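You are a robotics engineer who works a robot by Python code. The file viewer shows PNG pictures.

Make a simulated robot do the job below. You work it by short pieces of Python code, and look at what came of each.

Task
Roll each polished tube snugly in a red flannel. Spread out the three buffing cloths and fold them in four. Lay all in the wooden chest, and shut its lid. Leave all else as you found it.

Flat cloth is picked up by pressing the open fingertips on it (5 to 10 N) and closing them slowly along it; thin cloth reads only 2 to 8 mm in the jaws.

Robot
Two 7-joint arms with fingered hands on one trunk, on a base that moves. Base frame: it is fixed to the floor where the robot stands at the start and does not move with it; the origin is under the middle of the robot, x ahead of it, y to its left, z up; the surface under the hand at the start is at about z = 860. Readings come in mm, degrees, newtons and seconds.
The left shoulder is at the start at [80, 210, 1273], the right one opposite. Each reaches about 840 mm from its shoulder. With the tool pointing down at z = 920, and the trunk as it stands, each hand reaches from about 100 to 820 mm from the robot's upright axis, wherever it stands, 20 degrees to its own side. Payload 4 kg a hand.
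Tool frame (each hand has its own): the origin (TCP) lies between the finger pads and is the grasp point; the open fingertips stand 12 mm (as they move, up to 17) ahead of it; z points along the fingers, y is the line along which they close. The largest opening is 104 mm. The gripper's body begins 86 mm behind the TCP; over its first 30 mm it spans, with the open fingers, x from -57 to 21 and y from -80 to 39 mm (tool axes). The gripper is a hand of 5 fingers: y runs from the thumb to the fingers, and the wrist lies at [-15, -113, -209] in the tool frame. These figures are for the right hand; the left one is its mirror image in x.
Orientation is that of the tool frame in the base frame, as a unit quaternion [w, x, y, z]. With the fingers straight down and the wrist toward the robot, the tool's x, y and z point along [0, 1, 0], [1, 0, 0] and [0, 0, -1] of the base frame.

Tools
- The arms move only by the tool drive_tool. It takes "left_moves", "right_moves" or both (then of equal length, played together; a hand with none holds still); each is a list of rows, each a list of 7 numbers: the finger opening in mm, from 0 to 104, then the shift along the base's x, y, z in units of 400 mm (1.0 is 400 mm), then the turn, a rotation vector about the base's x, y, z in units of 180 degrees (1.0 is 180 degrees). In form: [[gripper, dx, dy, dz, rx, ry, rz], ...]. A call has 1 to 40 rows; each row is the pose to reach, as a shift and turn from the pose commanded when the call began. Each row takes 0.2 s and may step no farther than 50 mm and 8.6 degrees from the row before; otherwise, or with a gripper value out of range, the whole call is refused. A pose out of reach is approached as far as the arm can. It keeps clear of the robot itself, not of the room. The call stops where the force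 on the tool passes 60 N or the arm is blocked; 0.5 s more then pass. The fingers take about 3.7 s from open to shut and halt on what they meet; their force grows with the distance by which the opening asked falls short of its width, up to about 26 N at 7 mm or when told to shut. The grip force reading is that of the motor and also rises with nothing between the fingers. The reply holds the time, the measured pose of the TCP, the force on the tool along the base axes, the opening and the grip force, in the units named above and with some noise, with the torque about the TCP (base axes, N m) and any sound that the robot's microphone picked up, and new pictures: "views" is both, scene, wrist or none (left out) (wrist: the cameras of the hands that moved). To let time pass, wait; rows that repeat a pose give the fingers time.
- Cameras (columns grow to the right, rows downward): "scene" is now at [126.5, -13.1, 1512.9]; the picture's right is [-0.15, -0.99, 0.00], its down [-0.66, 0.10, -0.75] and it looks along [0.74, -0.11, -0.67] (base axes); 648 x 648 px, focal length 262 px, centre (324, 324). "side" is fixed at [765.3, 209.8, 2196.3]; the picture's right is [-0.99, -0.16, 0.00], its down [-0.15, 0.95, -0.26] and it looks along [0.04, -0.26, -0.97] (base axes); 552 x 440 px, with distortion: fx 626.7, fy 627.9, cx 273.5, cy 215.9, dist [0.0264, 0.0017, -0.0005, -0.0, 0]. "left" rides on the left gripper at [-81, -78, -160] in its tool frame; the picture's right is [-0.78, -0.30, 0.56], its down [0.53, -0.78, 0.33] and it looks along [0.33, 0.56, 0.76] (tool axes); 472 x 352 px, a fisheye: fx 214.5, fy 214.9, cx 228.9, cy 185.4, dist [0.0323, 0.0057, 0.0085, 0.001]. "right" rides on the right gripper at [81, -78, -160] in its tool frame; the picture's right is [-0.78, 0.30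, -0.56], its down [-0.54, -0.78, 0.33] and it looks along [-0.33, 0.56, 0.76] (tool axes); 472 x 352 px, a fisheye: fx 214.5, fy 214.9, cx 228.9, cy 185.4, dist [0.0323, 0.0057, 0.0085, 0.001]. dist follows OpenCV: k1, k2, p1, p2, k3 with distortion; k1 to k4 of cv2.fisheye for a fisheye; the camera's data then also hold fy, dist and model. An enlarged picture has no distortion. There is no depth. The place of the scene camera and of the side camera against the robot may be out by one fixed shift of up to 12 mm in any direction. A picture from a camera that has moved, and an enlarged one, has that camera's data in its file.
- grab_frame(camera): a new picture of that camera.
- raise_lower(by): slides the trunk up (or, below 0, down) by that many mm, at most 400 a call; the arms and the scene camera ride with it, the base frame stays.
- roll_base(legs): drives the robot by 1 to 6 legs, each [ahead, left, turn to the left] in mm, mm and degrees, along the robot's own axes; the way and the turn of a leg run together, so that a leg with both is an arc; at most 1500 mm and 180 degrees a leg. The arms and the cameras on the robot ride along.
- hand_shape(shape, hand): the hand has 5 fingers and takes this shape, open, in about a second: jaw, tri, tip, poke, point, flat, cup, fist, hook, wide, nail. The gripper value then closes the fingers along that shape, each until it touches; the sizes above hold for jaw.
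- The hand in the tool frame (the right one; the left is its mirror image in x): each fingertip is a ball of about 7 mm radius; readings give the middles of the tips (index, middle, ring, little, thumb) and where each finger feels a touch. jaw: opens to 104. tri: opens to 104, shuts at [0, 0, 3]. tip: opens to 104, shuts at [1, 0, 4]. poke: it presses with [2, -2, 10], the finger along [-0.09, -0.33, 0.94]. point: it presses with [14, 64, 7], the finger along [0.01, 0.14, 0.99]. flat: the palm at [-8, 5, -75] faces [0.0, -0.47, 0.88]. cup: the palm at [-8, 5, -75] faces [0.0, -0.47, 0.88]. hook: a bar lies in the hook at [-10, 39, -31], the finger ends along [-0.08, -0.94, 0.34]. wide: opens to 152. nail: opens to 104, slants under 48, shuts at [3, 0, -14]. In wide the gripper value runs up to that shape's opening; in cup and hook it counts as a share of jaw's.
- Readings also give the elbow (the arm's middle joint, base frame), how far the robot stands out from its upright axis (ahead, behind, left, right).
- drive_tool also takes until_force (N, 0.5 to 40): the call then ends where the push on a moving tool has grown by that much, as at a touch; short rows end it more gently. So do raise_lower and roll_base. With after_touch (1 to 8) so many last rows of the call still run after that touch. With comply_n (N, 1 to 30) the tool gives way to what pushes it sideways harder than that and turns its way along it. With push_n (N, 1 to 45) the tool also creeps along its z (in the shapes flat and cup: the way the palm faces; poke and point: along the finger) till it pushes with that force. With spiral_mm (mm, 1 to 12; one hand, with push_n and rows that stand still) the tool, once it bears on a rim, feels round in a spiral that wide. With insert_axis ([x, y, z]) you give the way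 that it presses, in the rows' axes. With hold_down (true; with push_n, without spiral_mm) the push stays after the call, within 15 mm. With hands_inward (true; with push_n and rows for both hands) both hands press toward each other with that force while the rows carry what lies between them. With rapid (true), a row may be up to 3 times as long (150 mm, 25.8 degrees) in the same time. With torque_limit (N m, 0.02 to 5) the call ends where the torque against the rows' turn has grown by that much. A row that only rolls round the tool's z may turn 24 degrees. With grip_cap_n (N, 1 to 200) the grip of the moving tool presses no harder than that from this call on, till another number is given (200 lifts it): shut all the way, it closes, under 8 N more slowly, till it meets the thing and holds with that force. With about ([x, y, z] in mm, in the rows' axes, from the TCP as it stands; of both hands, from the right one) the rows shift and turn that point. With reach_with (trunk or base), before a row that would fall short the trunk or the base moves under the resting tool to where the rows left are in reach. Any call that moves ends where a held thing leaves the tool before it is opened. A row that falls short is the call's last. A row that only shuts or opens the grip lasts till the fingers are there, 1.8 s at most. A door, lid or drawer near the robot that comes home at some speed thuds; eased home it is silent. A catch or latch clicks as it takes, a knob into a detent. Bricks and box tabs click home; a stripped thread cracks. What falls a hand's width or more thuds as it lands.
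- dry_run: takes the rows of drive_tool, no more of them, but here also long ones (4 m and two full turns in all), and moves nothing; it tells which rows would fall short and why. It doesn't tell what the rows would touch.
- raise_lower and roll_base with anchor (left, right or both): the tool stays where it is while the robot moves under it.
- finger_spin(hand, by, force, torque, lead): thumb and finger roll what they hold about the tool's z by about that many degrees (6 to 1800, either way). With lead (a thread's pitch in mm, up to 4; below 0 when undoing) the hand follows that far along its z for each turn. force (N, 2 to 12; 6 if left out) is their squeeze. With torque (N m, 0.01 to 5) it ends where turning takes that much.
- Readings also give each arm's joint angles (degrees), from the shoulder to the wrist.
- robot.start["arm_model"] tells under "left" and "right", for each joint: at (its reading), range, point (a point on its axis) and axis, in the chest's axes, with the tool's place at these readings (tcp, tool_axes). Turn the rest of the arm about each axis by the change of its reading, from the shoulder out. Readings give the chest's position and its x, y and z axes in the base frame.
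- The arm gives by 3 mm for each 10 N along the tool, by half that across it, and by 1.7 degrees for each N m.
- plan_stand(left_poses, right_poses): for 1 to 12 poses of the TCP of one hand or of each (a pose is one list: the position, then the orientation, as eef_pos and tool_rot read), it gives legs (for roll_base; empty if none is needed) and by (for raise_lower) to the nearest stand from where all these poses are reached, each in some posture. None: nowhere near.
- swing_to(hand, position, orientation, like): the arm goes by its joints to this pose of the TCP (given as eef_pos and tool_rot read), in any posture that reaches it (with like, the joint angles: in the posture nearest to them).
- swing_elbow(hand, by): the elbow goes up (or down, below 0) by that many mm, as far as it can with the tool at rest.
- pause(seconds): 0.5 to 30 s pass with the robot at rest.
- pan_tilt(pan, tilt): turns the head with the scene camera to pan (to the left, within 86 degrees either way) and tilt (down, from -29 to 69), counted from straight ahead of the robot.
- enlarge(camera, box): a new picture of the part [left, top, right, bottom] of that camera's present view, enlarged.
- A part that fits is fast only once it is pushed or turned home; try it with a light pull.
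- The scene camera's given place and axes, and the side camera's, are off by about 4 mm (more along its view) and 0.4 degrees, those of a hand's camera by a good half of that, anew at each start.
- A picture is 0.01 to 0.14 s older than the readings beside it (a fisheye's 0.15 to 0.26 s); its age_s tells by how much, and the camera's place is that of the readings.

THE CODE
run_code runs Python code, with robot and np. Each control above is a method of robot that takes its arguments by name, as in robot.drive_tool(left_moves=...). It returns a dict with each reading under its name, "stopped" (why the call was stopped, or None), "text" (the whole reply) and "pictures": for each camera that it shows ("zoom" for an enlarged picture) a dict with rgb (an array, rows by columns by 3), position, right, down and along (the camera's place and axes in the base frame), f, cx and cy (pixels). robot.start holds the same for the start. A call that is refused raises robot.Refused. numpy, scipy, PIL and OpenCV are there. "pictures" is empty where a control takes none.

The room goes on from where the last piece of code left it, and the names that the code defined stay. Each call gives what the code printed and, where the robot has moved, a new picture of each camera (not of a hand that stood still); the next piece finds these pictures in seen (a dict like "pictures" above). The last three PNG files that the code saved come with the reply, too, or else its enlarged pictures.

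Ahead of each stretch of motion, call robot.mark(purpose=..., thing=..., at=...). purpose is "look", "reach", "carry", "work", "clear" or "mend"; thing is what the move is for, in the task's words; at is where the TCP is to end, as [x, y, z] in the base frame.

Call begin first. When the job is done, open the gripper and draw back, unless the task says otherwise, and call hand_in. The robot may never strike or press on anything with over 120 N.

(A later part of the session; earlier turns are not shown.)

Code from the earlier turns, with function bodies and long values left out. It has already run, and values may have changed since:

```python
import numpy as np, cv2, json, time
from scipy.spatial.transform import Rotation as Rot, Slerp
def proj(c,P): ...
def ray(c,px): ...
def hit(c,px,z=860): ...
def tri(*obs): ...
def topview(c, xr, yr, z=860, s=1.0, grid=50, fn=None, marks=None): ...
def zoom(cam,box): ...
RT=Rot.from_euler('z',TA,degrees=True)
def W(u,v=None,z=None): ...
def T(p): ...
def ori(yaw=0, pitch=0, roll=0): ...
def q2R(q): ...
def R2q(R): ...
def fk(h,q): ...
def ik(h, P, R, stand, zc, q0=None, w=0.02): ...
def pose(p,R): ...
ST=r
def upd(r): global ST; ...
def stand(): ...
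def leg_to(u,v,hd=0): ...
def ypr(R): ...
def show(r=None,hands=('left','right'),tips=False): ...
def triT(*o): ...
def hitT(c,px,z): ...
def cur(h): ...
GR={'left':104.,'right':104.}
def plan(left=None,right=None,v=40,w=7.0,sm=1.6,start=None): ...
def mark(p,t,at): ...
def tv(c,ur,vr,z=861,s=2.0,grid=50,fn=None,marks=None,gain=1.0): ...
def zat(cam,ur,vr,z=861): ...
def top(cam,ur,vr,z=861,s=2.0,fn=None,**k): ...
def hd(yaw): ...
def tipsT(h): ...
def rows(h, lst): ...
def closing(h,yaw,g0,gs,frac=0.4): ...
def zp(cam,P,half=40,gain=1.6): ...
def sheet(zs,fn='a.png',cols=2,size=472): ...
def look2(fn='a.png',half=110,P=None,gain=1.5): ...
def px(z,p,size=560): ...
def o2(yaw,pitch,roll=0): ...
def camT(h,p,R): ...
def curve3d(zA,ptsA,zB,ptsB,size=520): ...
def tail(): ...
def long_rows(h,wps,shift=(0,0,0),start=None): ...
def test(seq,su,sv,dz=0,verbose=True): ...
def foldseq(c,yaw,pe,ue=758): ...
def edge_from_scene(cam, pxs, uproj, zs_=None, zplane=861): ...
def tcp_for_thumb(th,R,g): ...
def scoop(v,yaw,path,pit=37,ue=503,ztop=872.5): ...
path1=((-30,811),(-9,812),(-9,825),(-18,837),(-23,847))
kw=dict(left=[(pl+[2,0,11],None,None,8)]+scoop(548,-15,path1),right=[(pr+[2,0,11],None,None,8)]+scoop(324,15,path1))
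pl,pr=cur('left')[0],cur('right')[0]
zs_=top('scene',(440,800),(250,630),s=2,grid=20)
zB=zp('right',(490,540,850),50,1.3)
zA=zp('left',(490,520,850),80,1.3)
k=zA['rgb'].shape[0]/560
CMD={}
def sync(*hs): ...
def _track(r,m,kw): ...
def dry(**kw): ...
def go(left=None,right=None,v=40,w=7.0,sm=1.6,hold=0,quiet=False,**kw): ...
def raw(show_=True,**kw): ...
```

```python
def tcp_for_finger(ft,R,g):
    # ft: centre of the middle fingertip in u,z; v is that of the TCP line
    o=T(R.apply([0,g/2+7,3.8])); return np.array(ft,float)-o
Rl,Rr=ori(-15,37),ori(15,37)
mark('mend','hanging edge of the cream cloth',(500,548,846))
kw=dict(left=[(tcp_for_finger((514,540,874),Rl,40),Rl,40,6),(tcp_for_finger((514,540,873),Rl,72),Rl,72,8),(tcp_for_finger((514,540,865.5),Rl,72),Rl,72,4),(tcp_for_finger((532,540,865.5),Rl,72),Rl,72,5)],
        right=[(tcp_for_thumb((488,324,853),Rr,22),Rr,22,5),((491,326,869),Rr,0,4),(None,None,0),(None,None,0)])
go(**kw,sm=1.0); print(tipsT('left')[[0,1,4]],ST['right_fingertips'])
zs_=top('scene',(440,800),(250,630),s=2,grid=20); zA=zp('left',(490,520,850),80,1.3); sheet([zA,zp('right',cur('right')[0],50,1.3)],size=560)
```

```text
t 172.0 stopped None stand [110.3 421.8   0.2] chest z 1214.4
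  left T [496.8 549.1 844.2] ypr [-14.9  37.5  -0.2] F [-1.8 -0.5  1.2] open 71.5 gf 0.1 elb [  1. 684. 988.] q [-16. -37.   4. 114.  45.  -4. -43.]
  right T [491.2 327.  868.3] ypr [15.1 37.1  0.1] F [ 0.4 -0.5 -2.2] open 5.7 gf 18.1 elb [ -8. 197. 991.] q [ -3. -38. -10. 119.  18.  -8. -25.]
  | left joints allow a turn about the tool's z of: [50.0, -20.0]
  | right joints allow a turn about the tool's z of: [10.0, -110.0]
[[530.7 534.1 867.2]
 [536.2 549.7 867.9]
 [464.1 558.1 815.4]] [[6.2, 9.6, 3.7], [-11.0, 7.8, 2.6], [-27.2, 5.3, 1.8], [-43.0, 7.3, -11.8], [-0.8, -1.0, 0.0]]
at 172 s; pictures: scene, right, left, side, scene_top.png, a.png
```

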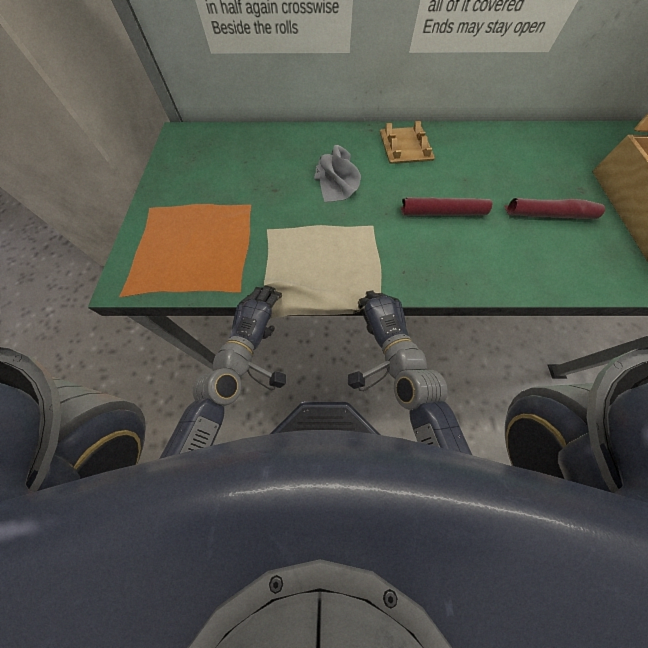

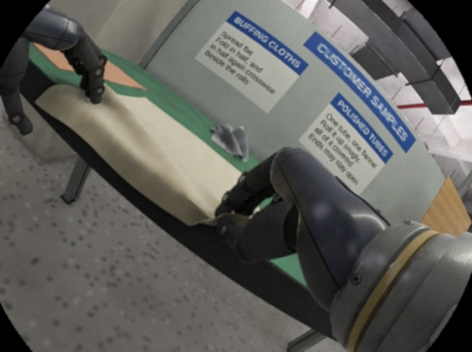

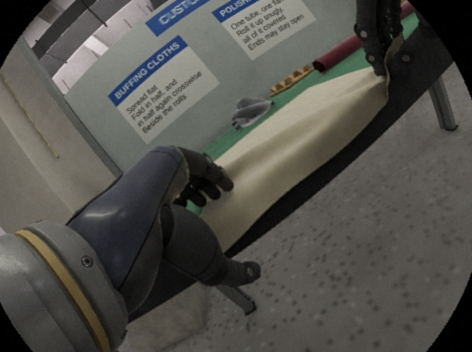

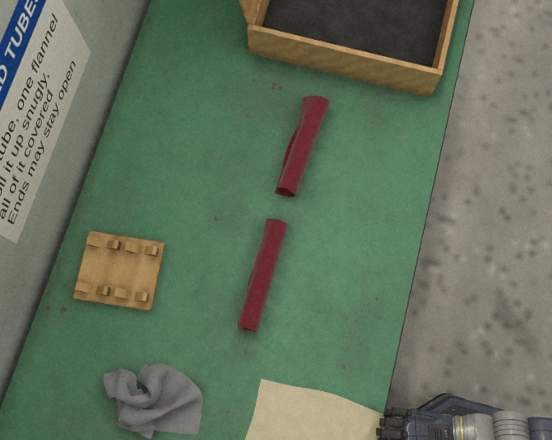

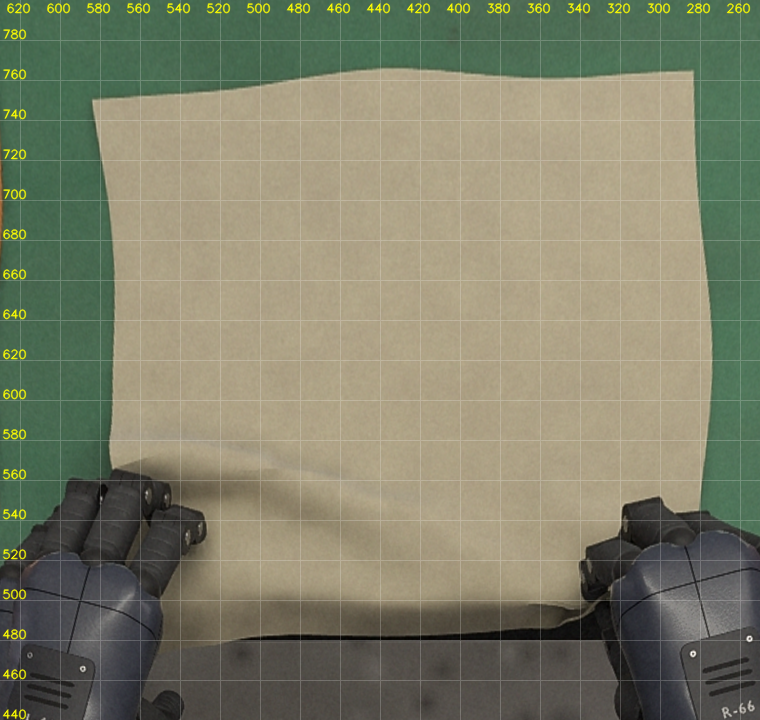

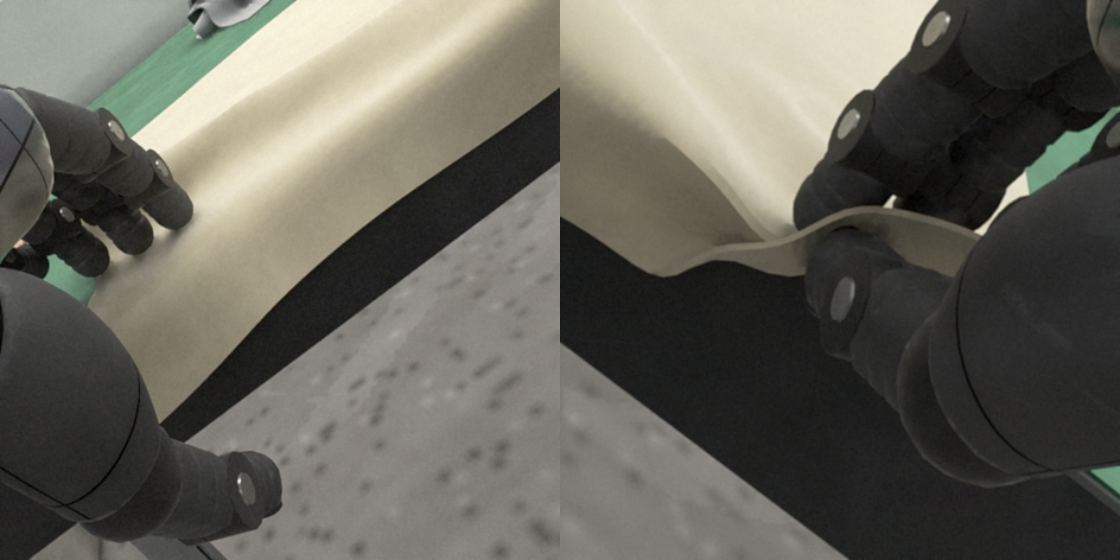

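```python
k=zA['rgb'].shape[0]/560
for up,q in [(474,(163,422)),(476,(220,365)),(479,(280,302)),(481,(340,247)),(482,(440,172))]:
    print(edge_from_scene(zA,np.array([q])*k,up,zs_))
_=curve3d(zA,[(190,395),(220,365),(280,302)],seen['right'],[(37,100),(45,112),(65,125),(85,140),(110,165)],size=560) if False else None
```

```text
[[487.3 569.7 832.9]]
[[488.  546.7 835.9]]
[[489.5 522.5 839.3]]
[[490.9 500.1 840.7]]
[[492.5 465.9 839.4]]
at 172 s; pictures: none, as the robot has not moved
```

```python
path1=((-30,812),(-10,813),(-10,826),(-18,838),(-21,847))
mark('mend','hanging edge of the cream cloth',(495,545,862))
wl=[(CMD['left'][0]+[0,0,8],None,None,6)]+scoop(546,-15,path1,ztop=874)
seq={'left':[(w_[0],Rl) for w_ in wl]+foldseq(435,10,-30)['left'][4:]}; test(seq,*stand()[:2])
go(left=wl,sm=1.0,hold=1); print(tipsT('left')[[0,1,4]])
pl=cur('left')[0]; sheet([zp('left',pl,60,1.2),zp('right',pl,40,1.2)],size=560)
```

```text
110.27470147918888 421.8484801604431 0 every row is in reach
t 176.1 stopped None stand [110.3 421.8   0.2] chest z 1213.5
  left T [498.6 541.9 863. ] ypr [-14.8  37.1  -0.3] F [-1.7 -2.1 -3.1] open 31.6 gf 0.1 elb [ -5. 651. 986.] q [ -6. -37.  -2. 118.  42. -10. -45.]
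  | left joints allow a turn about the tool's z of: [110.0, -10.0]
[[516.  530.1 873. ]
 [520.2 546.9 872.2]
 [482.5 545.5 846.4]]
at 176 s; pictures: scene, left, side, a.png
```

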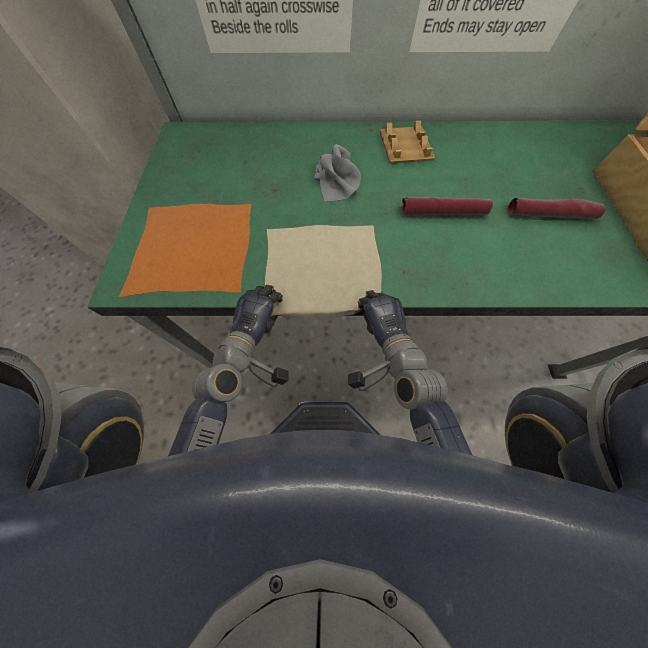

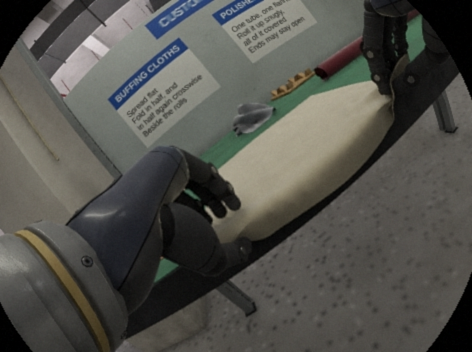

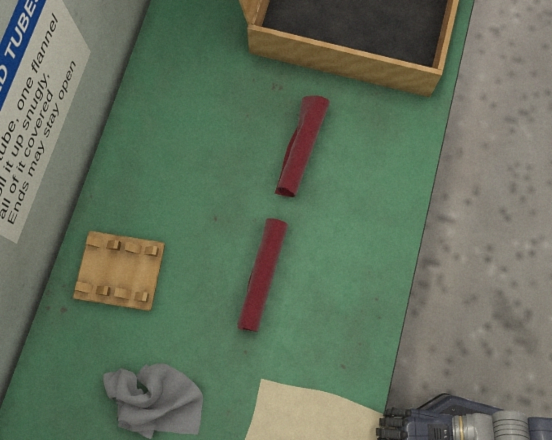

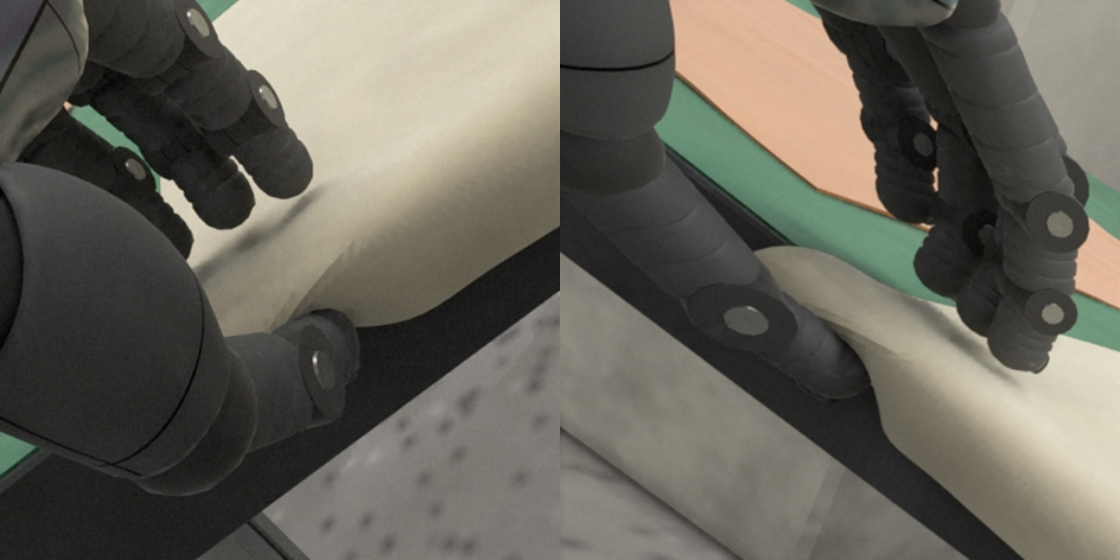

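```python
th=tipsT('left')[4]; sheet([zp('left',th+[0,0,8],28,1.8),zp('right',th+[0,0,8],20,1.8),zp('scene',th+[0,-10,8],20,1.5)],size=520,cols=3)
```

```text
at 176 s; pictures: a.png
```

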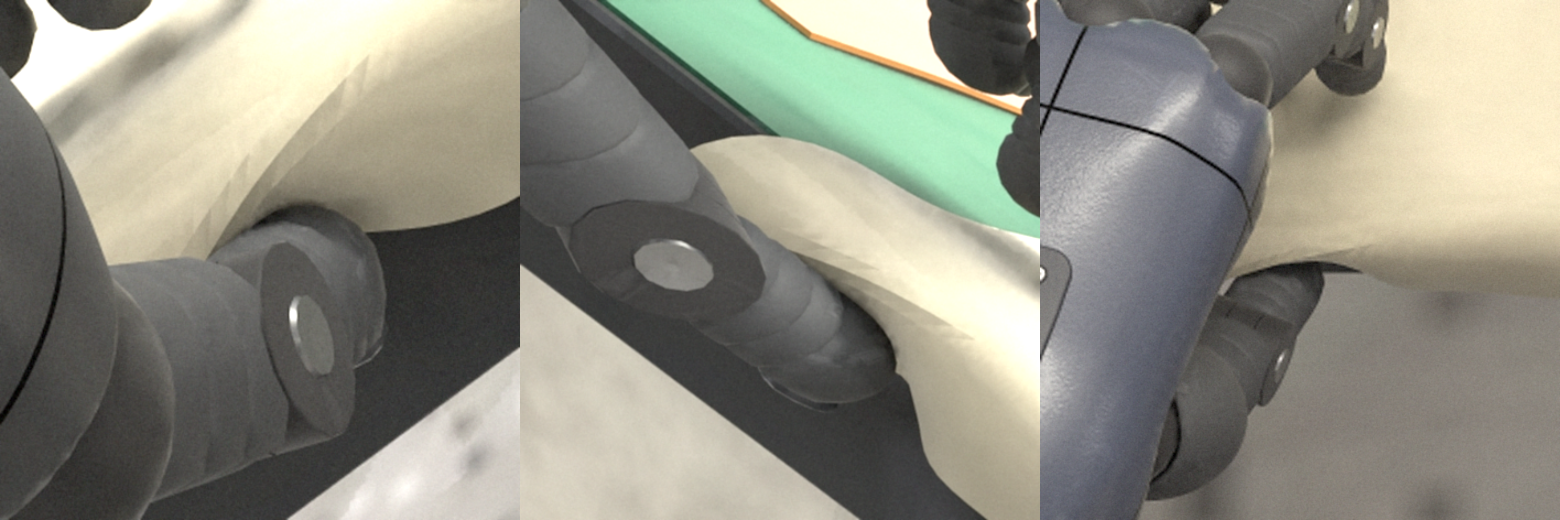

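```python
mark('work','take the cream cloth by its near corners',(491,544,869))
go(left=[(tcp_for_thumb((488,546,854),Rl,22),Rl,22,5),((492,544,868),Rl,0,4)],sm=1.0,hold=3); print(ST['left_fingertips'])
pl=cur('left')[0]; sheet([zp('left',pl,45,1.5),zp('right',pl,30,1.5)],size=560)
```

```text
t 178.6 stopped None stand [110.3 421.8   0.2] chest z 1213.5
  left T [492.1 543.8 870.3] ypr [-14.9  37.5  -0.2] F [-1.5 -3.2  2.2] open 0.0 gf 18.3 elb [-11. 655. 992.] q [ -6. -39.  -2. 120.  42. -10. -45.]
  | left_mean force: [-1.51, -2.57, 0.74]
  | right_mean force: [-0.17, 0.07, -2.33]
  | left joints allow a turn about the tool's z of: [120.0, -10.0]
[[-9.1, 3.4, 5.0], [12.8, 2.9, 5.3], [28.0, -1.2, 0.3], [42.0, 1.3, -11.8], [0.6, -5.0, 3.0]]
at 179 s; pictures: scene, left, side, a.png
```

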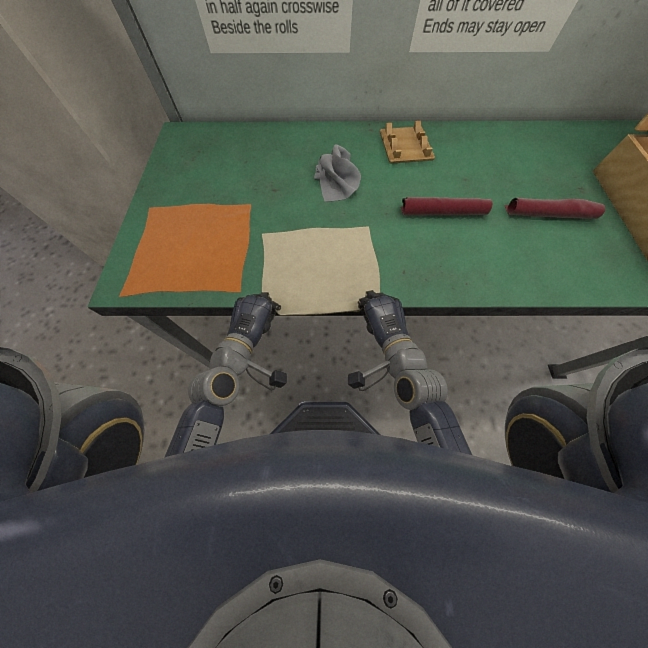

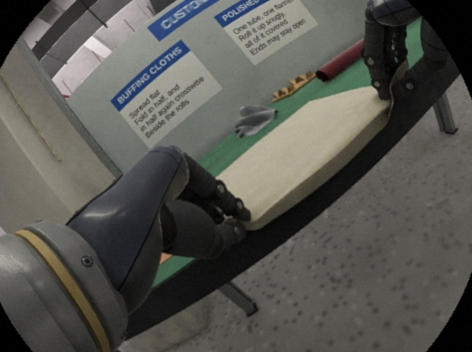

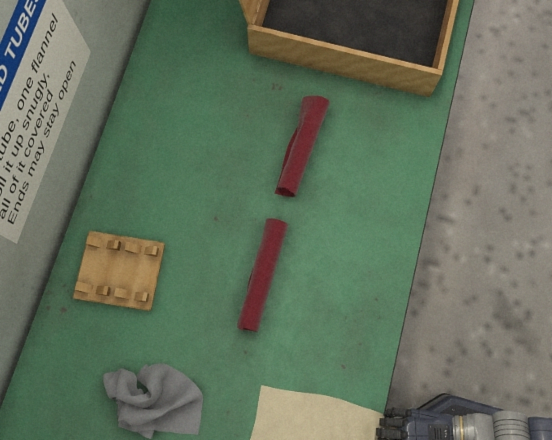

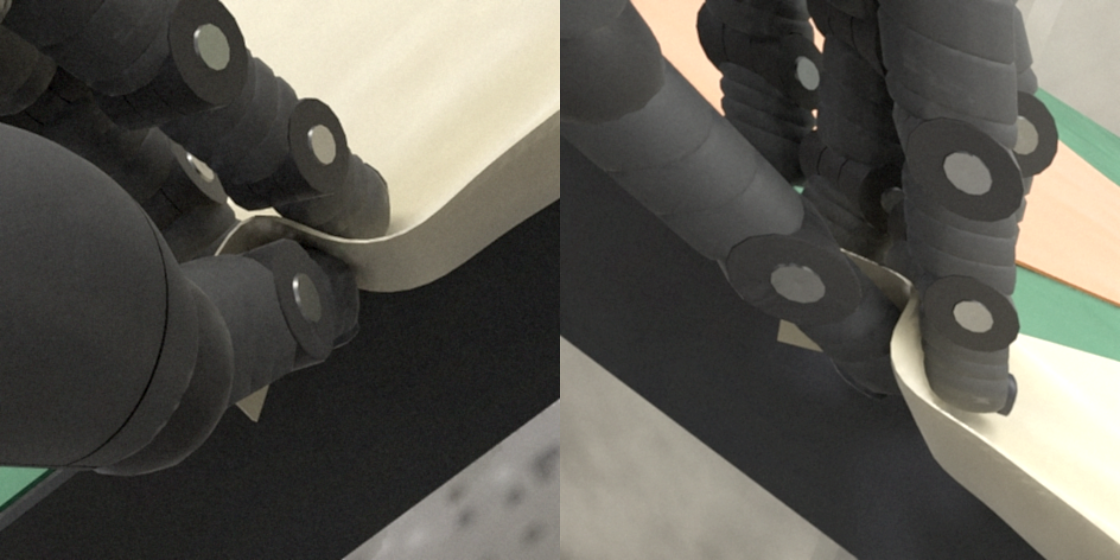

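```python
def remap(p,R,S):
    # pose seen from a future stand S=(u,v,heading) -> the same pose relative to the present stand
    s=stand(); d=Rot.from_euler('z',s[2]-S[2],degrees=True)
    return d.apply(np.array(p,float)-[S[0],S[1],0])+[s[0],s[1],0], d*R
def testS(pre,seq,S,dz=0):
    mv={}
    for h in seq:
        wps=list(pre.get(h,[]))+[(lambda a:(a[0]-[0,0,dz],a[1]))(remap(p,R,S)) for p,R in seq[h]]
        mv[h+'_moves']=long_rows(h,wps)
    t=robot.dry_run(**mv)['text']; return ' / '.join(l[:140] for l in t.split('\n') if 'fingertips' not in l)
def oS(H,yaw,pitch): return RT*Rot.from_euler('z',H,degrees=True)*RT.inv()*o2(yaw,pitch)
def sideseq(vb,yl,yr,un=521,uf=738):
    out={}
    for h,u,y in (('left',un,yl),('right',uf,yr)):
        out[h]=[((u,vb,1172),oS(90,y,25)),((u,vb-100,1085),oS(90,y,20)),((u,vb-185,995),oS(90,y,15)),((u,vb-100,950),oS(90,y,-5)),((u,vb-14,878),oS(90,y,-25)),((u,vb+10,940),oS(90,y,-15))]
    return out
pre={'left':[((520,544,1000),ori(-15,30)),((560,540,1172),ori(-15,25))],'right':[((520,327,1000),ori(15,30)),((560,323,1172),ori(15,25))]}
import itertools
for H,su,dv,dz in itertools.product((30,45,60),(230,280,330),(400,480,560),(60,)):
    t=testS(pre,sideseq(560,-25,5),(su,560-dv,H),dz)
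    if t.startswith('every'): print(H,su,dv,dz,'OK')
    else: print(H,su,dv,dz,t[:150])
```

```text
30 230 400 60 right hand would fall short: row 7, 8 (row 7: joint 4 at its end (1 is at the shoulder); short by 35.0 mm and 6.0 degrees; no clear posture 
30 230 480 60 right hand would fall short: row 7, 8 (row 7: joint 4 at its end (1 is at the shoulder); short by 85.0 mm and 16.0 degrees; no clear posture
30 230 560 60 right hand would fall short: row 3, 6, 7, 8 (row 3: joint 4 at its end (1 is at the shoulder); short by 22.0 mm and 3.0 degrees; no clear po
30 280 400 60 right hand would fall short: row 7, 8 (row 7: joint 4 at its end (1 is at the shoulder); short by 14.0 mm and 2.0 degrees; another posture o
30 280 480 60 right hand would fall short: row 7, 8 (row 7: joint 4 at its end (1 is at the shoulder); short by 63.0 mm and 12.0 degrees; no clear posture
30 280 560 60 right hand would fall short: row 7, 8 (row 7: joint 4 at its end (1 is at the shoulder); short by 114.0 mm and 21.0 degrees; no clear postur
30 330 400 60 left hand would fall short: row 5, 6, 7 (row 5: joint 1, 6 at its end (1 is at the shoulder); short by 96.0 mm and 3.0 degrees; another post
30 330 480 60 right hand would fall short: row 7, 8 (row 7: joint 4 at its end (1 is at the shoulder); short by 46.0 mm and 9.0 degrees; no clear posture 
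30 330 560 60 right hand would fall short: row 7, 8 (row 7: joint 4 at its end (1 is at the shoulder); short by 97.0 mm and 18.0 degrees; no clear posture
45 230 400 60 OK
45 230 480 60 right hand would fall short: row 7, 8 (row 7: joint 4 at its end (1 is at the shoulder); short by 39.0 mm and 7.0 degrees; no clear posture 
45 230 560 60 right hand would fall short: row 7, 8 (row 7: joint 4 at its end (1 is at the shoulder); short by 90.0 mm and 17.0 degrees; no clear posture
45 280 400 60 OK
45 280 480 60 right hand would fall short: row 7, 8 (row 7: joint 4 at its end (1 is at the shoulder); short by 21.0 mm and 4.0 degrees; the last pose is 
45 280 560 60 right hand would fall short: row 7, 8 (row 7: joint 4 at its end (1 is at the shoulder); short by 71.0 mm and 13.0 degrees; no clear posture
45 330 400 60 left hand would fall short: row 5 (row 5: joint 1, 6 at its end (1 is at the shoulder); short by 11.0 mm and 0.0 degrees; another posture of
45 330 480 60 right hand would fall short: row 7 (row 7: joint 4 at its end (1 is at the shoulder); short by 7.0 mm and 1.0 degrees; another posture of th
45 330 560 60 right hand would fall short: row 7, 8 (row 7: joint 4 at its end (1 is at the shoulder); short by 56.0 mm and 10.0 degrees; no clear posture
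60 230 400 60 OK
60 230 480 60 OK
60 230 560 60 right hand would fall short: row 7, 8 (row 7: joint 4 at its end (1 is at the shoulder); short by 48.0 mm and 9.0 degrees; no clear posture 
60 280 400 60 OK
60 280 480 60 OK
60 280 560 60 right hand would fall short: row 7, 8 (row 7: joint 4 at its end (1 is at the shoulder); short by 31.0 mm and 5.0 degrees; no clear posture 
60 330 400 60 OK
60 330 480 60 OK
60 330 560 60 right hand would fall short: row 7, 8 (row 7: joint 4 at its end (1 is at the shoulder); short by 17.0 mm and 3.0 degrees; another posture o
at 179 s; pictures: scene, side
```

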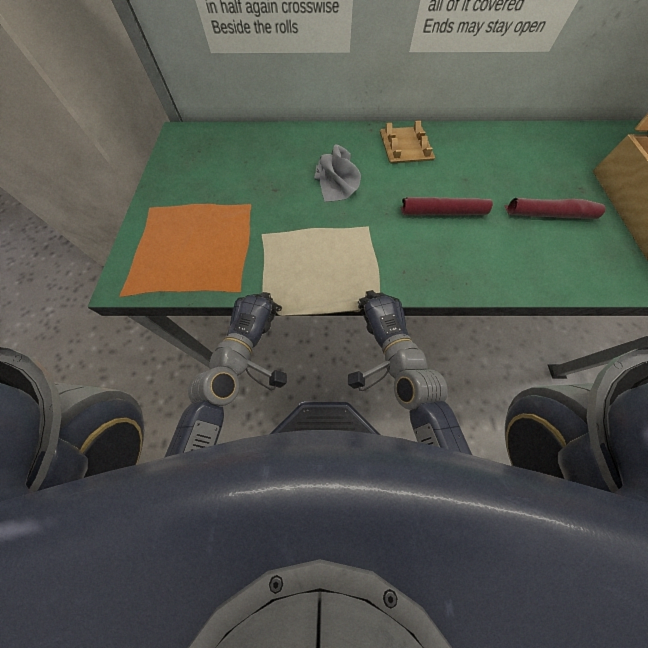

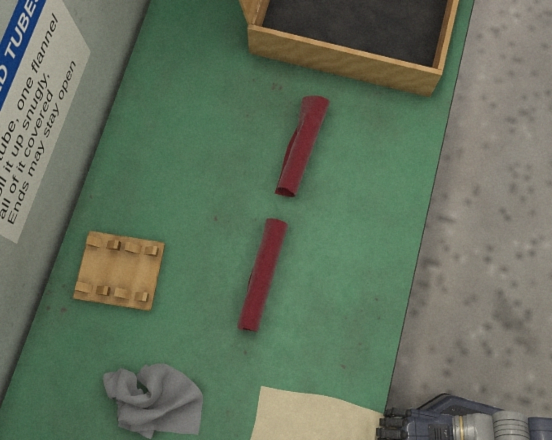

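```python
mark('carry','cream buffing cloth',(610,324,1185))
kw=dict(left=[((500,544,900),ori(-15,35),None,12),((540,545,990),ori(-13,28),None,22),((590,545,1080),ori(-12,25),None,22),((605,545,1125),None,None,18)],
        right=[((500,326,900),ori(15,35),None,12),((540,325,990),ori(13,28),None,22),((590,325,1080),ori(12,25),None,22),((605,325,1125),None,None,18)])
dry(**kw); r=go(**kw)
if not r['stopped']:
    upd(robot.raise_lower(by=60)); sync(); show()
```

```text
17 rows: every row is in reach
t 183.4 stopped None stand [110.3 421.8   0.2] chest z 1214.2
  left T [ 606.   545.2 1124.6] ypr [-12.1  25.2  -0.2] F [-2.4 -2.5 -1.7] open 0.0 gf 18.2 elb [375. 700. 986.] q [  18.   44.  -28.  126.   17. -100.   17.]
  right T [ 605.3  326.3 1124.5] ypr [12.1 25.2  0.2] F [ 0.   1.7 -0.8] open 5.5 gf 17.9 elb [387. 151. 992.] q [  14.   46.  -32.  126.   13. -101.   22.]
  | left joints allow a turn about the tool's z of: [210.0, -160.0]
  | right joints allow a turn about the tool's z of: [30.0, -210.0]
t 184.7 stopped None stand [110.3 421.9   0.2] chest z 1273.5
  left T [ 605.9  545.2 1184.2] ypr [-12.1  25.2  -0.2] F [-1.1 -2.  -3.8] open 0.0 gf 18.3 elb [ 375.  701. 1046.] q [  18.   44.  -28.  126.   17. -100.   17.]
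  right T [ 604.7  325.5 1184. ] ypr [12.2 25.2  0.2] F [ 0.4  0.4 -0.9] open 5.5 gf 18.0 elb [ 386.  151. 1051.] q [  15.   46.  -32.  126.   13. -101.   22.]
at 185 s; pictures: scene, right, left, side
```

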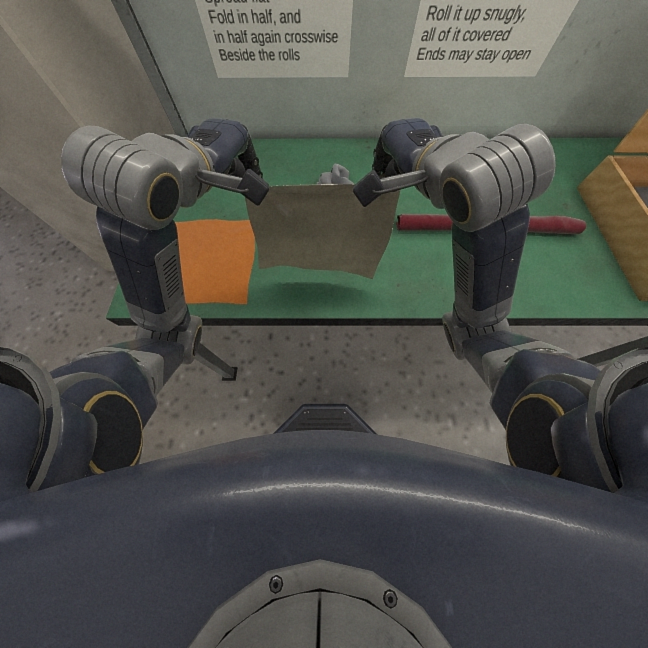

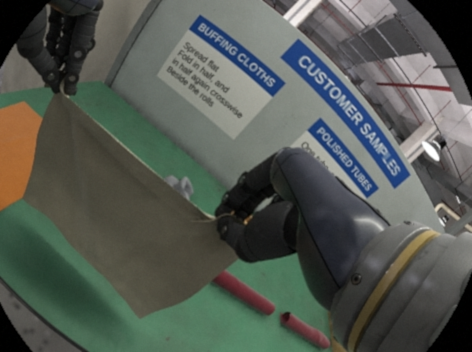

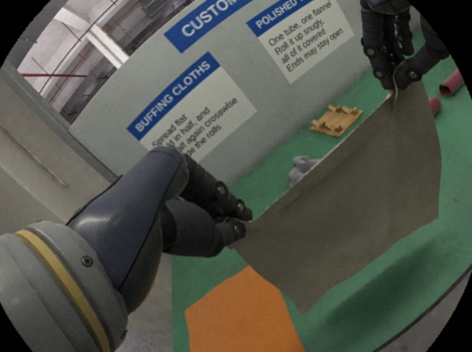

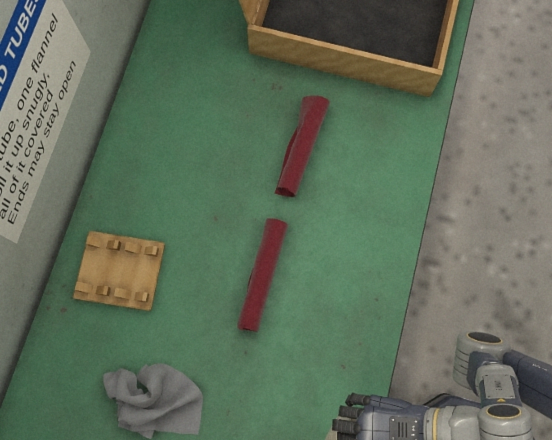

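```python
P4={c:robot.grab_frame(camera=c)['pictures'][c] for c in ('scene','left','right')}
print('BL',triT((P4['right'],(24,199)),(P4['left'],(303,314))),'BR',triT((P4['right'],(139,318)),(P4['left'],(439,217))))
pl,pr=cur('left')[0],cur('right')[0]
sheet([zp('right',pl+[0,10,-15],50,1.3),zp('left',pr+[0,-10,-15],50,1.3),zp('scene',pl,60,1.3),zp('scene',pr,60,1.3)])
```

```text
BL (array([612.9, 589.3, 930.2]), array([0.4, 0.4])) BR (array([587.4, 301.3, 926.8]), array([1.2, 1.2]))
at 186 s; pictures: a.png
```

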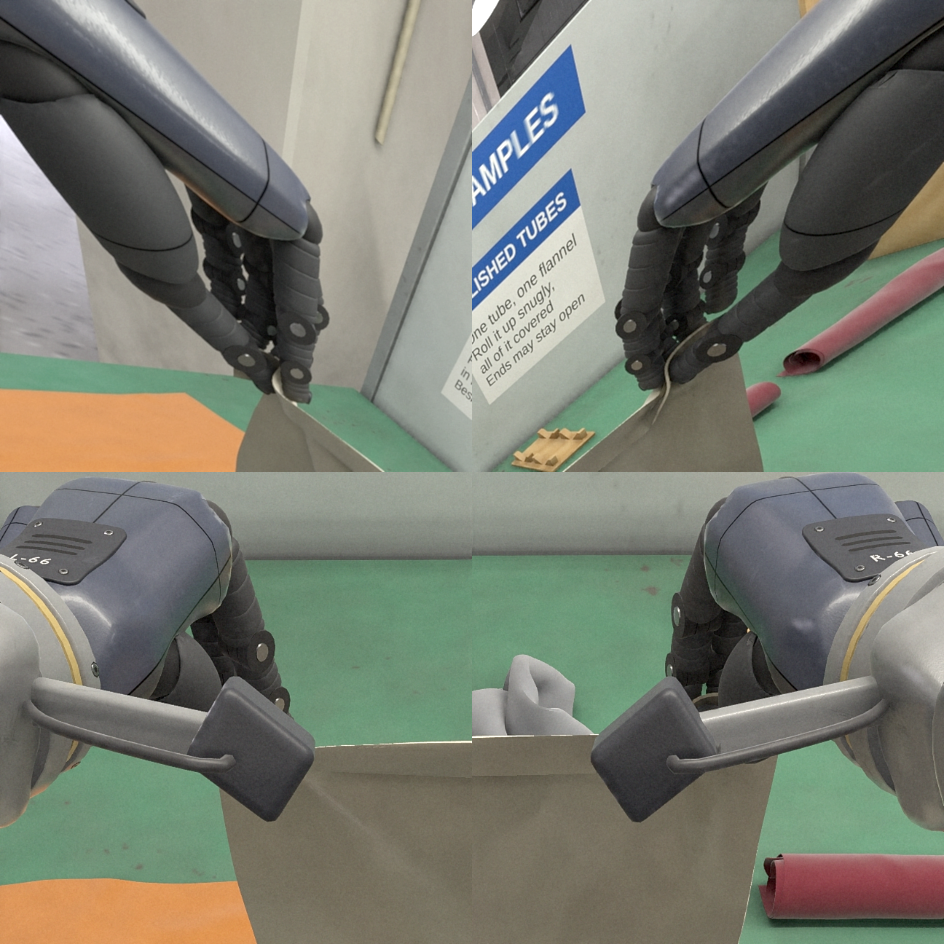

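```python
zS=zp('scene',(600,445,930),85,1.2); zR=zp('right',(600,445,930),95,1.2); zL=zp('left',(600,445,930),95,1.2); sheet([zS,zR,zL],cols=3,size=520)
```

```text
at 186 s; pictures: a.png
```

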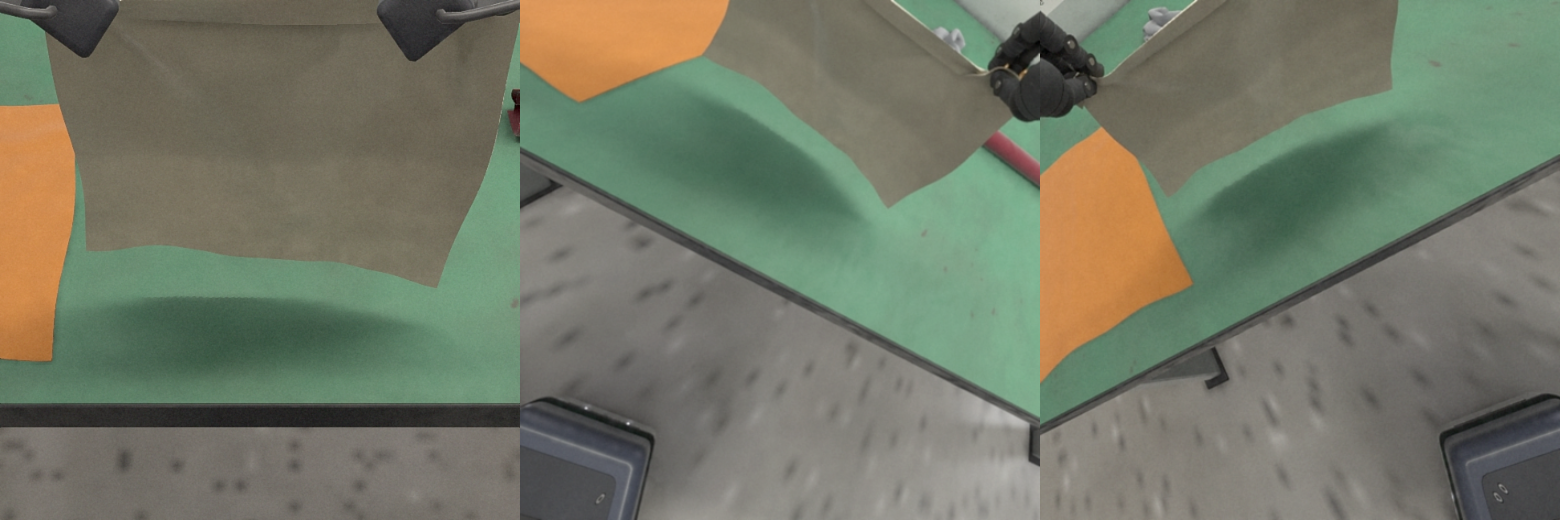

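```python
print('BL',triT(px(zS,(86,250),520),px(zR,(184,56),520),px(zL,(130,198),520)),'BR',triT(px(zS,(437,288),520),px(zR,(368,208),520),px(zL,(352,88),520)))
VB=580
print(testS({},sideseq(VB,-25,5,529,748),(260,VB-420,57),0))
```

```text
BL (array([610.4, 589.7, 933.3]), array([1.1, 1.2, 1.7])) BR (array([588.4, 296.6, 913.1]), array([0.7, 1. , 0.6]))
every row is in reach
at 186 s; pictures: scene, side
```

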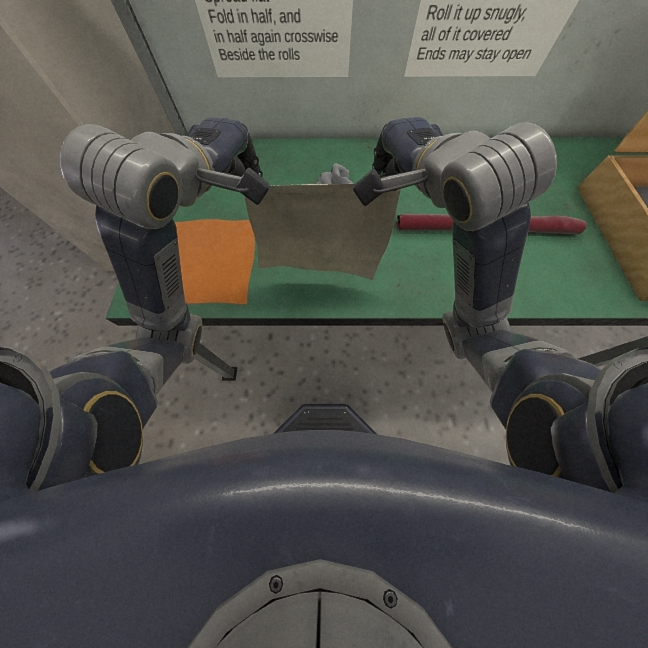

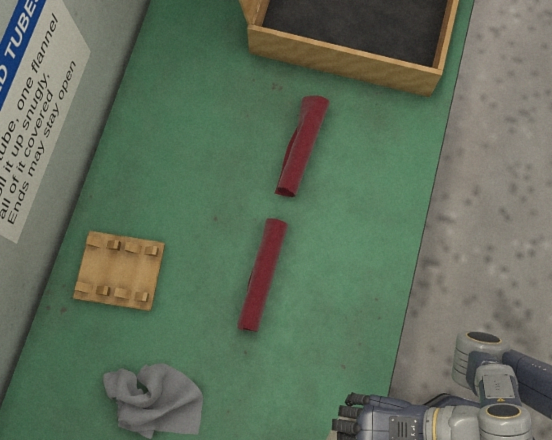

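```python
mark('carry','cream buffing cloth',(737,VB+15,1145))
upd(robot.roll_base(legs=[leg_to(260,VB-420,57)])); sync(); show()
UN,UF=519,736
kw=dict(left=[((UN,VB+12,1125),oS(90,-25,25),None,20)],right=[((UF,VB+12,1145),oS(90,5,25),None,20)])
def arc2(pl1,pr1,Rl1,Rr1,n=4,v=22,gl=None,gr=None):
    # two-hand move that keeps the spacing: the midpoint goes straight, the line between the hands turns
    (pl0,Rl0),(pr0,Rr0)=CMD['left'],CMD['right']; pl1=np.array(pl1,float); pr1=np.array(pr1,float)
    d0,d1=pl0-pr0,pl1-pr1; L=[];R=[]
    sl_,sr_=Slerp([0,1],Rot.concatenate([Rl0,Rl1])),Slerp([0,1],Rot.concatenate([Rr0,Rr1]))
    for t in np.linspace(0,1,n+1)[1:]:
        m=(pl0+pr0)/2*(1-t)+(pl1+pr1)/2*t; d=d0*(1-t)+d1*t; d*=(np.linalg.norm(d0)*(1-t)+np.linalg.norm(d1)*t)/np.linalg.norm(d)
        L.append((m+d/2,sl_(t),gl,v)); R.append((m-d/2,sr_(t),gr,v))
    return dict(left=L,right=R)
kw=arc2((UN,VB+12,1125),(UF,VB+12,1145),oS(90,-25,25),oS(90,5,25)); dry(**kw); go(**kw,w=5)
```

```text
t 188.9 stopped None stand [262.5 155.7  57.2] chest z 1273.5
  left T [ 426.8  640.4 1184.5] ypr [45.1 25.2 -0.2] F [-0.1 -1.1 -1.9] open 0.0 gf 18.2 elb [ 172.  531. 1046.] q [  18.   44.  -28.  126.   17. -101.   17.]
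  right T [ 610.6  520.8 1184.4] ypr [69.4 25.2  0.2] F [-1.6  0.5 -0.3] open 5.5 gf 17.6 elb [ 640.  242. 1052.] q [  15.   46.  -32.  126.   13. -101.   22.]
9 rows: every row is in reach
t 191.2 stopped None stand [262.5 155.6  57.2] chest z 1273.5
  left T [ 520.4  591.1 1125. ] ypr [67.  22.8 10.3] F [ 2.  -1.6 -3.6] open 0.0 gf 17.7 elb [ 263.  511. 1067.] q [  -9.   49.  -48.  105.  -22. -113.   43.]
  right T [ 737.   591.  1144.7] ypr [94.5 25.1 -1.9] F [-1.3  1.  -2.3] open 4.2 gf 18.0 elb [ 672.  217. 1064.] q [ 26.  49. -22.  90.  51. -78. -24.]
  | left joints allow a turn about the tool's z of: [240.0, -150.0]
  | right joints allow a turn about the tool's z of: [140.0, -150.0]
at 191 s; pictures: scene, right, left, side
```

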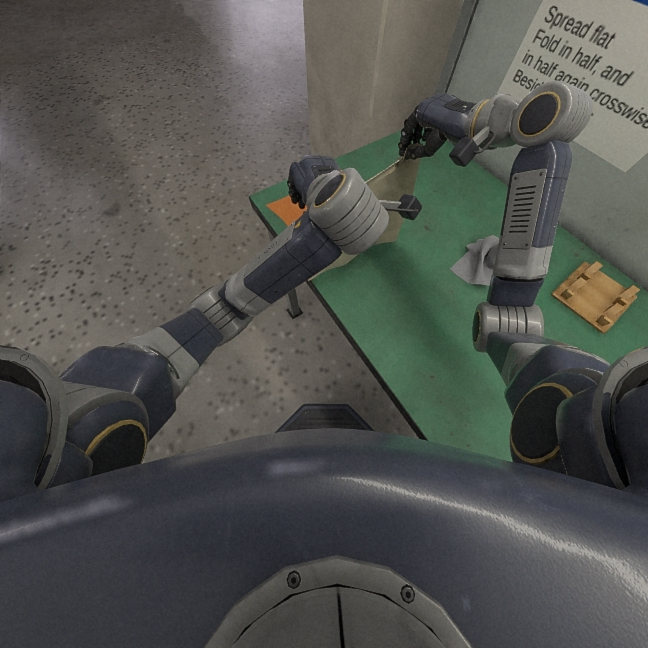

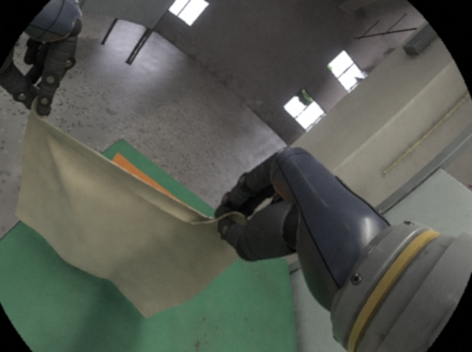

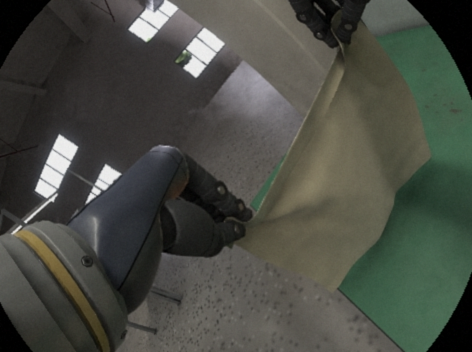

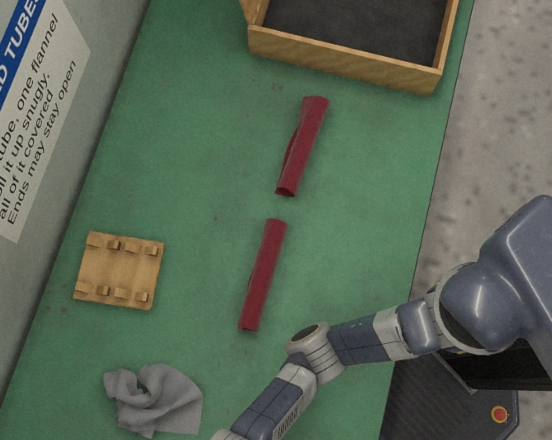

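```python
P5={c:robot.grab_frame(camera=c)['pictures'][c] for c in ('scene','left','right')}
print('near',triT((P5['right'],(16,216)),(P5['left'],(333,296))),'far',triT((P5['right'],(145,318)),(P5['left'],(431,157))))
zS=zp('scene',(630,590,900),70,1.2); zR=zp('right',(630,590,900),100,1.2); zL=zp('left',(630,590,900),100,1.2); sheet([zS,zR,zL],cols=3,size=520)
```

```text
near (array([484.3, 614.8, 839. ]), array([0.5, 0.5])) far (array([782.7, 577.9, 878.9]), array([0.5, 0.5]))
at 192 s; pictures: a.png
```

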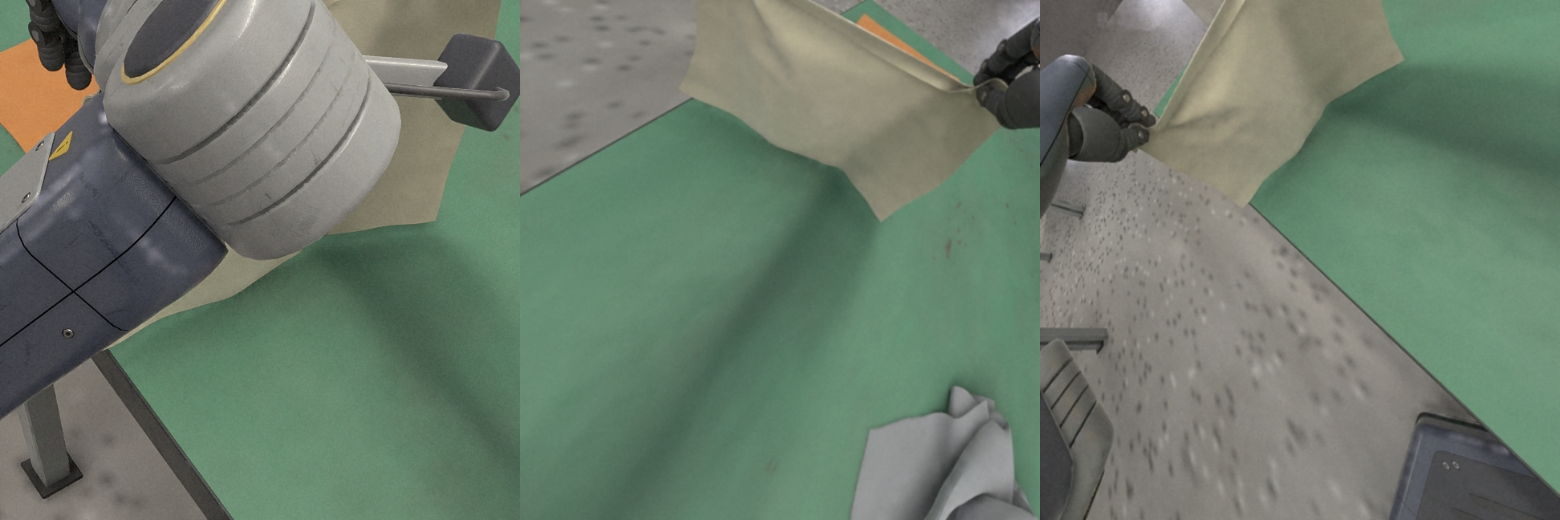

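```python
mark('work','lay the cream cloth for its first fold',(UF,392,985))
kw=dict(left=[((UN,555,1108),oS(90,-24,24),None,14),((UN,480,1045),oS(90,-23,20),None,18),((UN,392,965),oS(90,-22,15),None,18)],
        right=[((UF,555,1128),oS(90,6,24),None,14),((UF,480,1065),oS(90,8,20),None,18),((UF,392,985),oS(90,10,15),None,18)])
dry(**kw); go(**kw)
sheet([tv(zat(c,(450,830),(340,680)),(450,830),(340,680),s=1.6,grid=20) for c in ('scene','left','right')],cols=3,size=560)
```

```text
17 rows: every row is in reach
t 196.8 stopped None stand [262.5 155.6  57.2] chest z 1273.7
  left T [519.3 391.6 965.6] ypr [68.5 14.1  5.8] F [ 3.1 -1.1 -1.6] open 0.0 gf 18.0 elb [235. 374. 994.] q [ -45.   25.  -37.   96.  -41. -115.   69.]
  right T [736.2 391.5 985.2] ypr [99.3 14.9 -2.7] F [-1.4 -1.  -0.5] open 1.3 gf 18.1 elb [556. 113. 982.] q [ 51.  17. -20. 106.  54. -95. -56.]
  | left joints allow a turn about the tool's z of: [280.0, -130.0]
  | right joints allow a turn about the tool's z of: [120.0, -170.0]
at 197 s; pictures: scene, right, left, side, a.png
```

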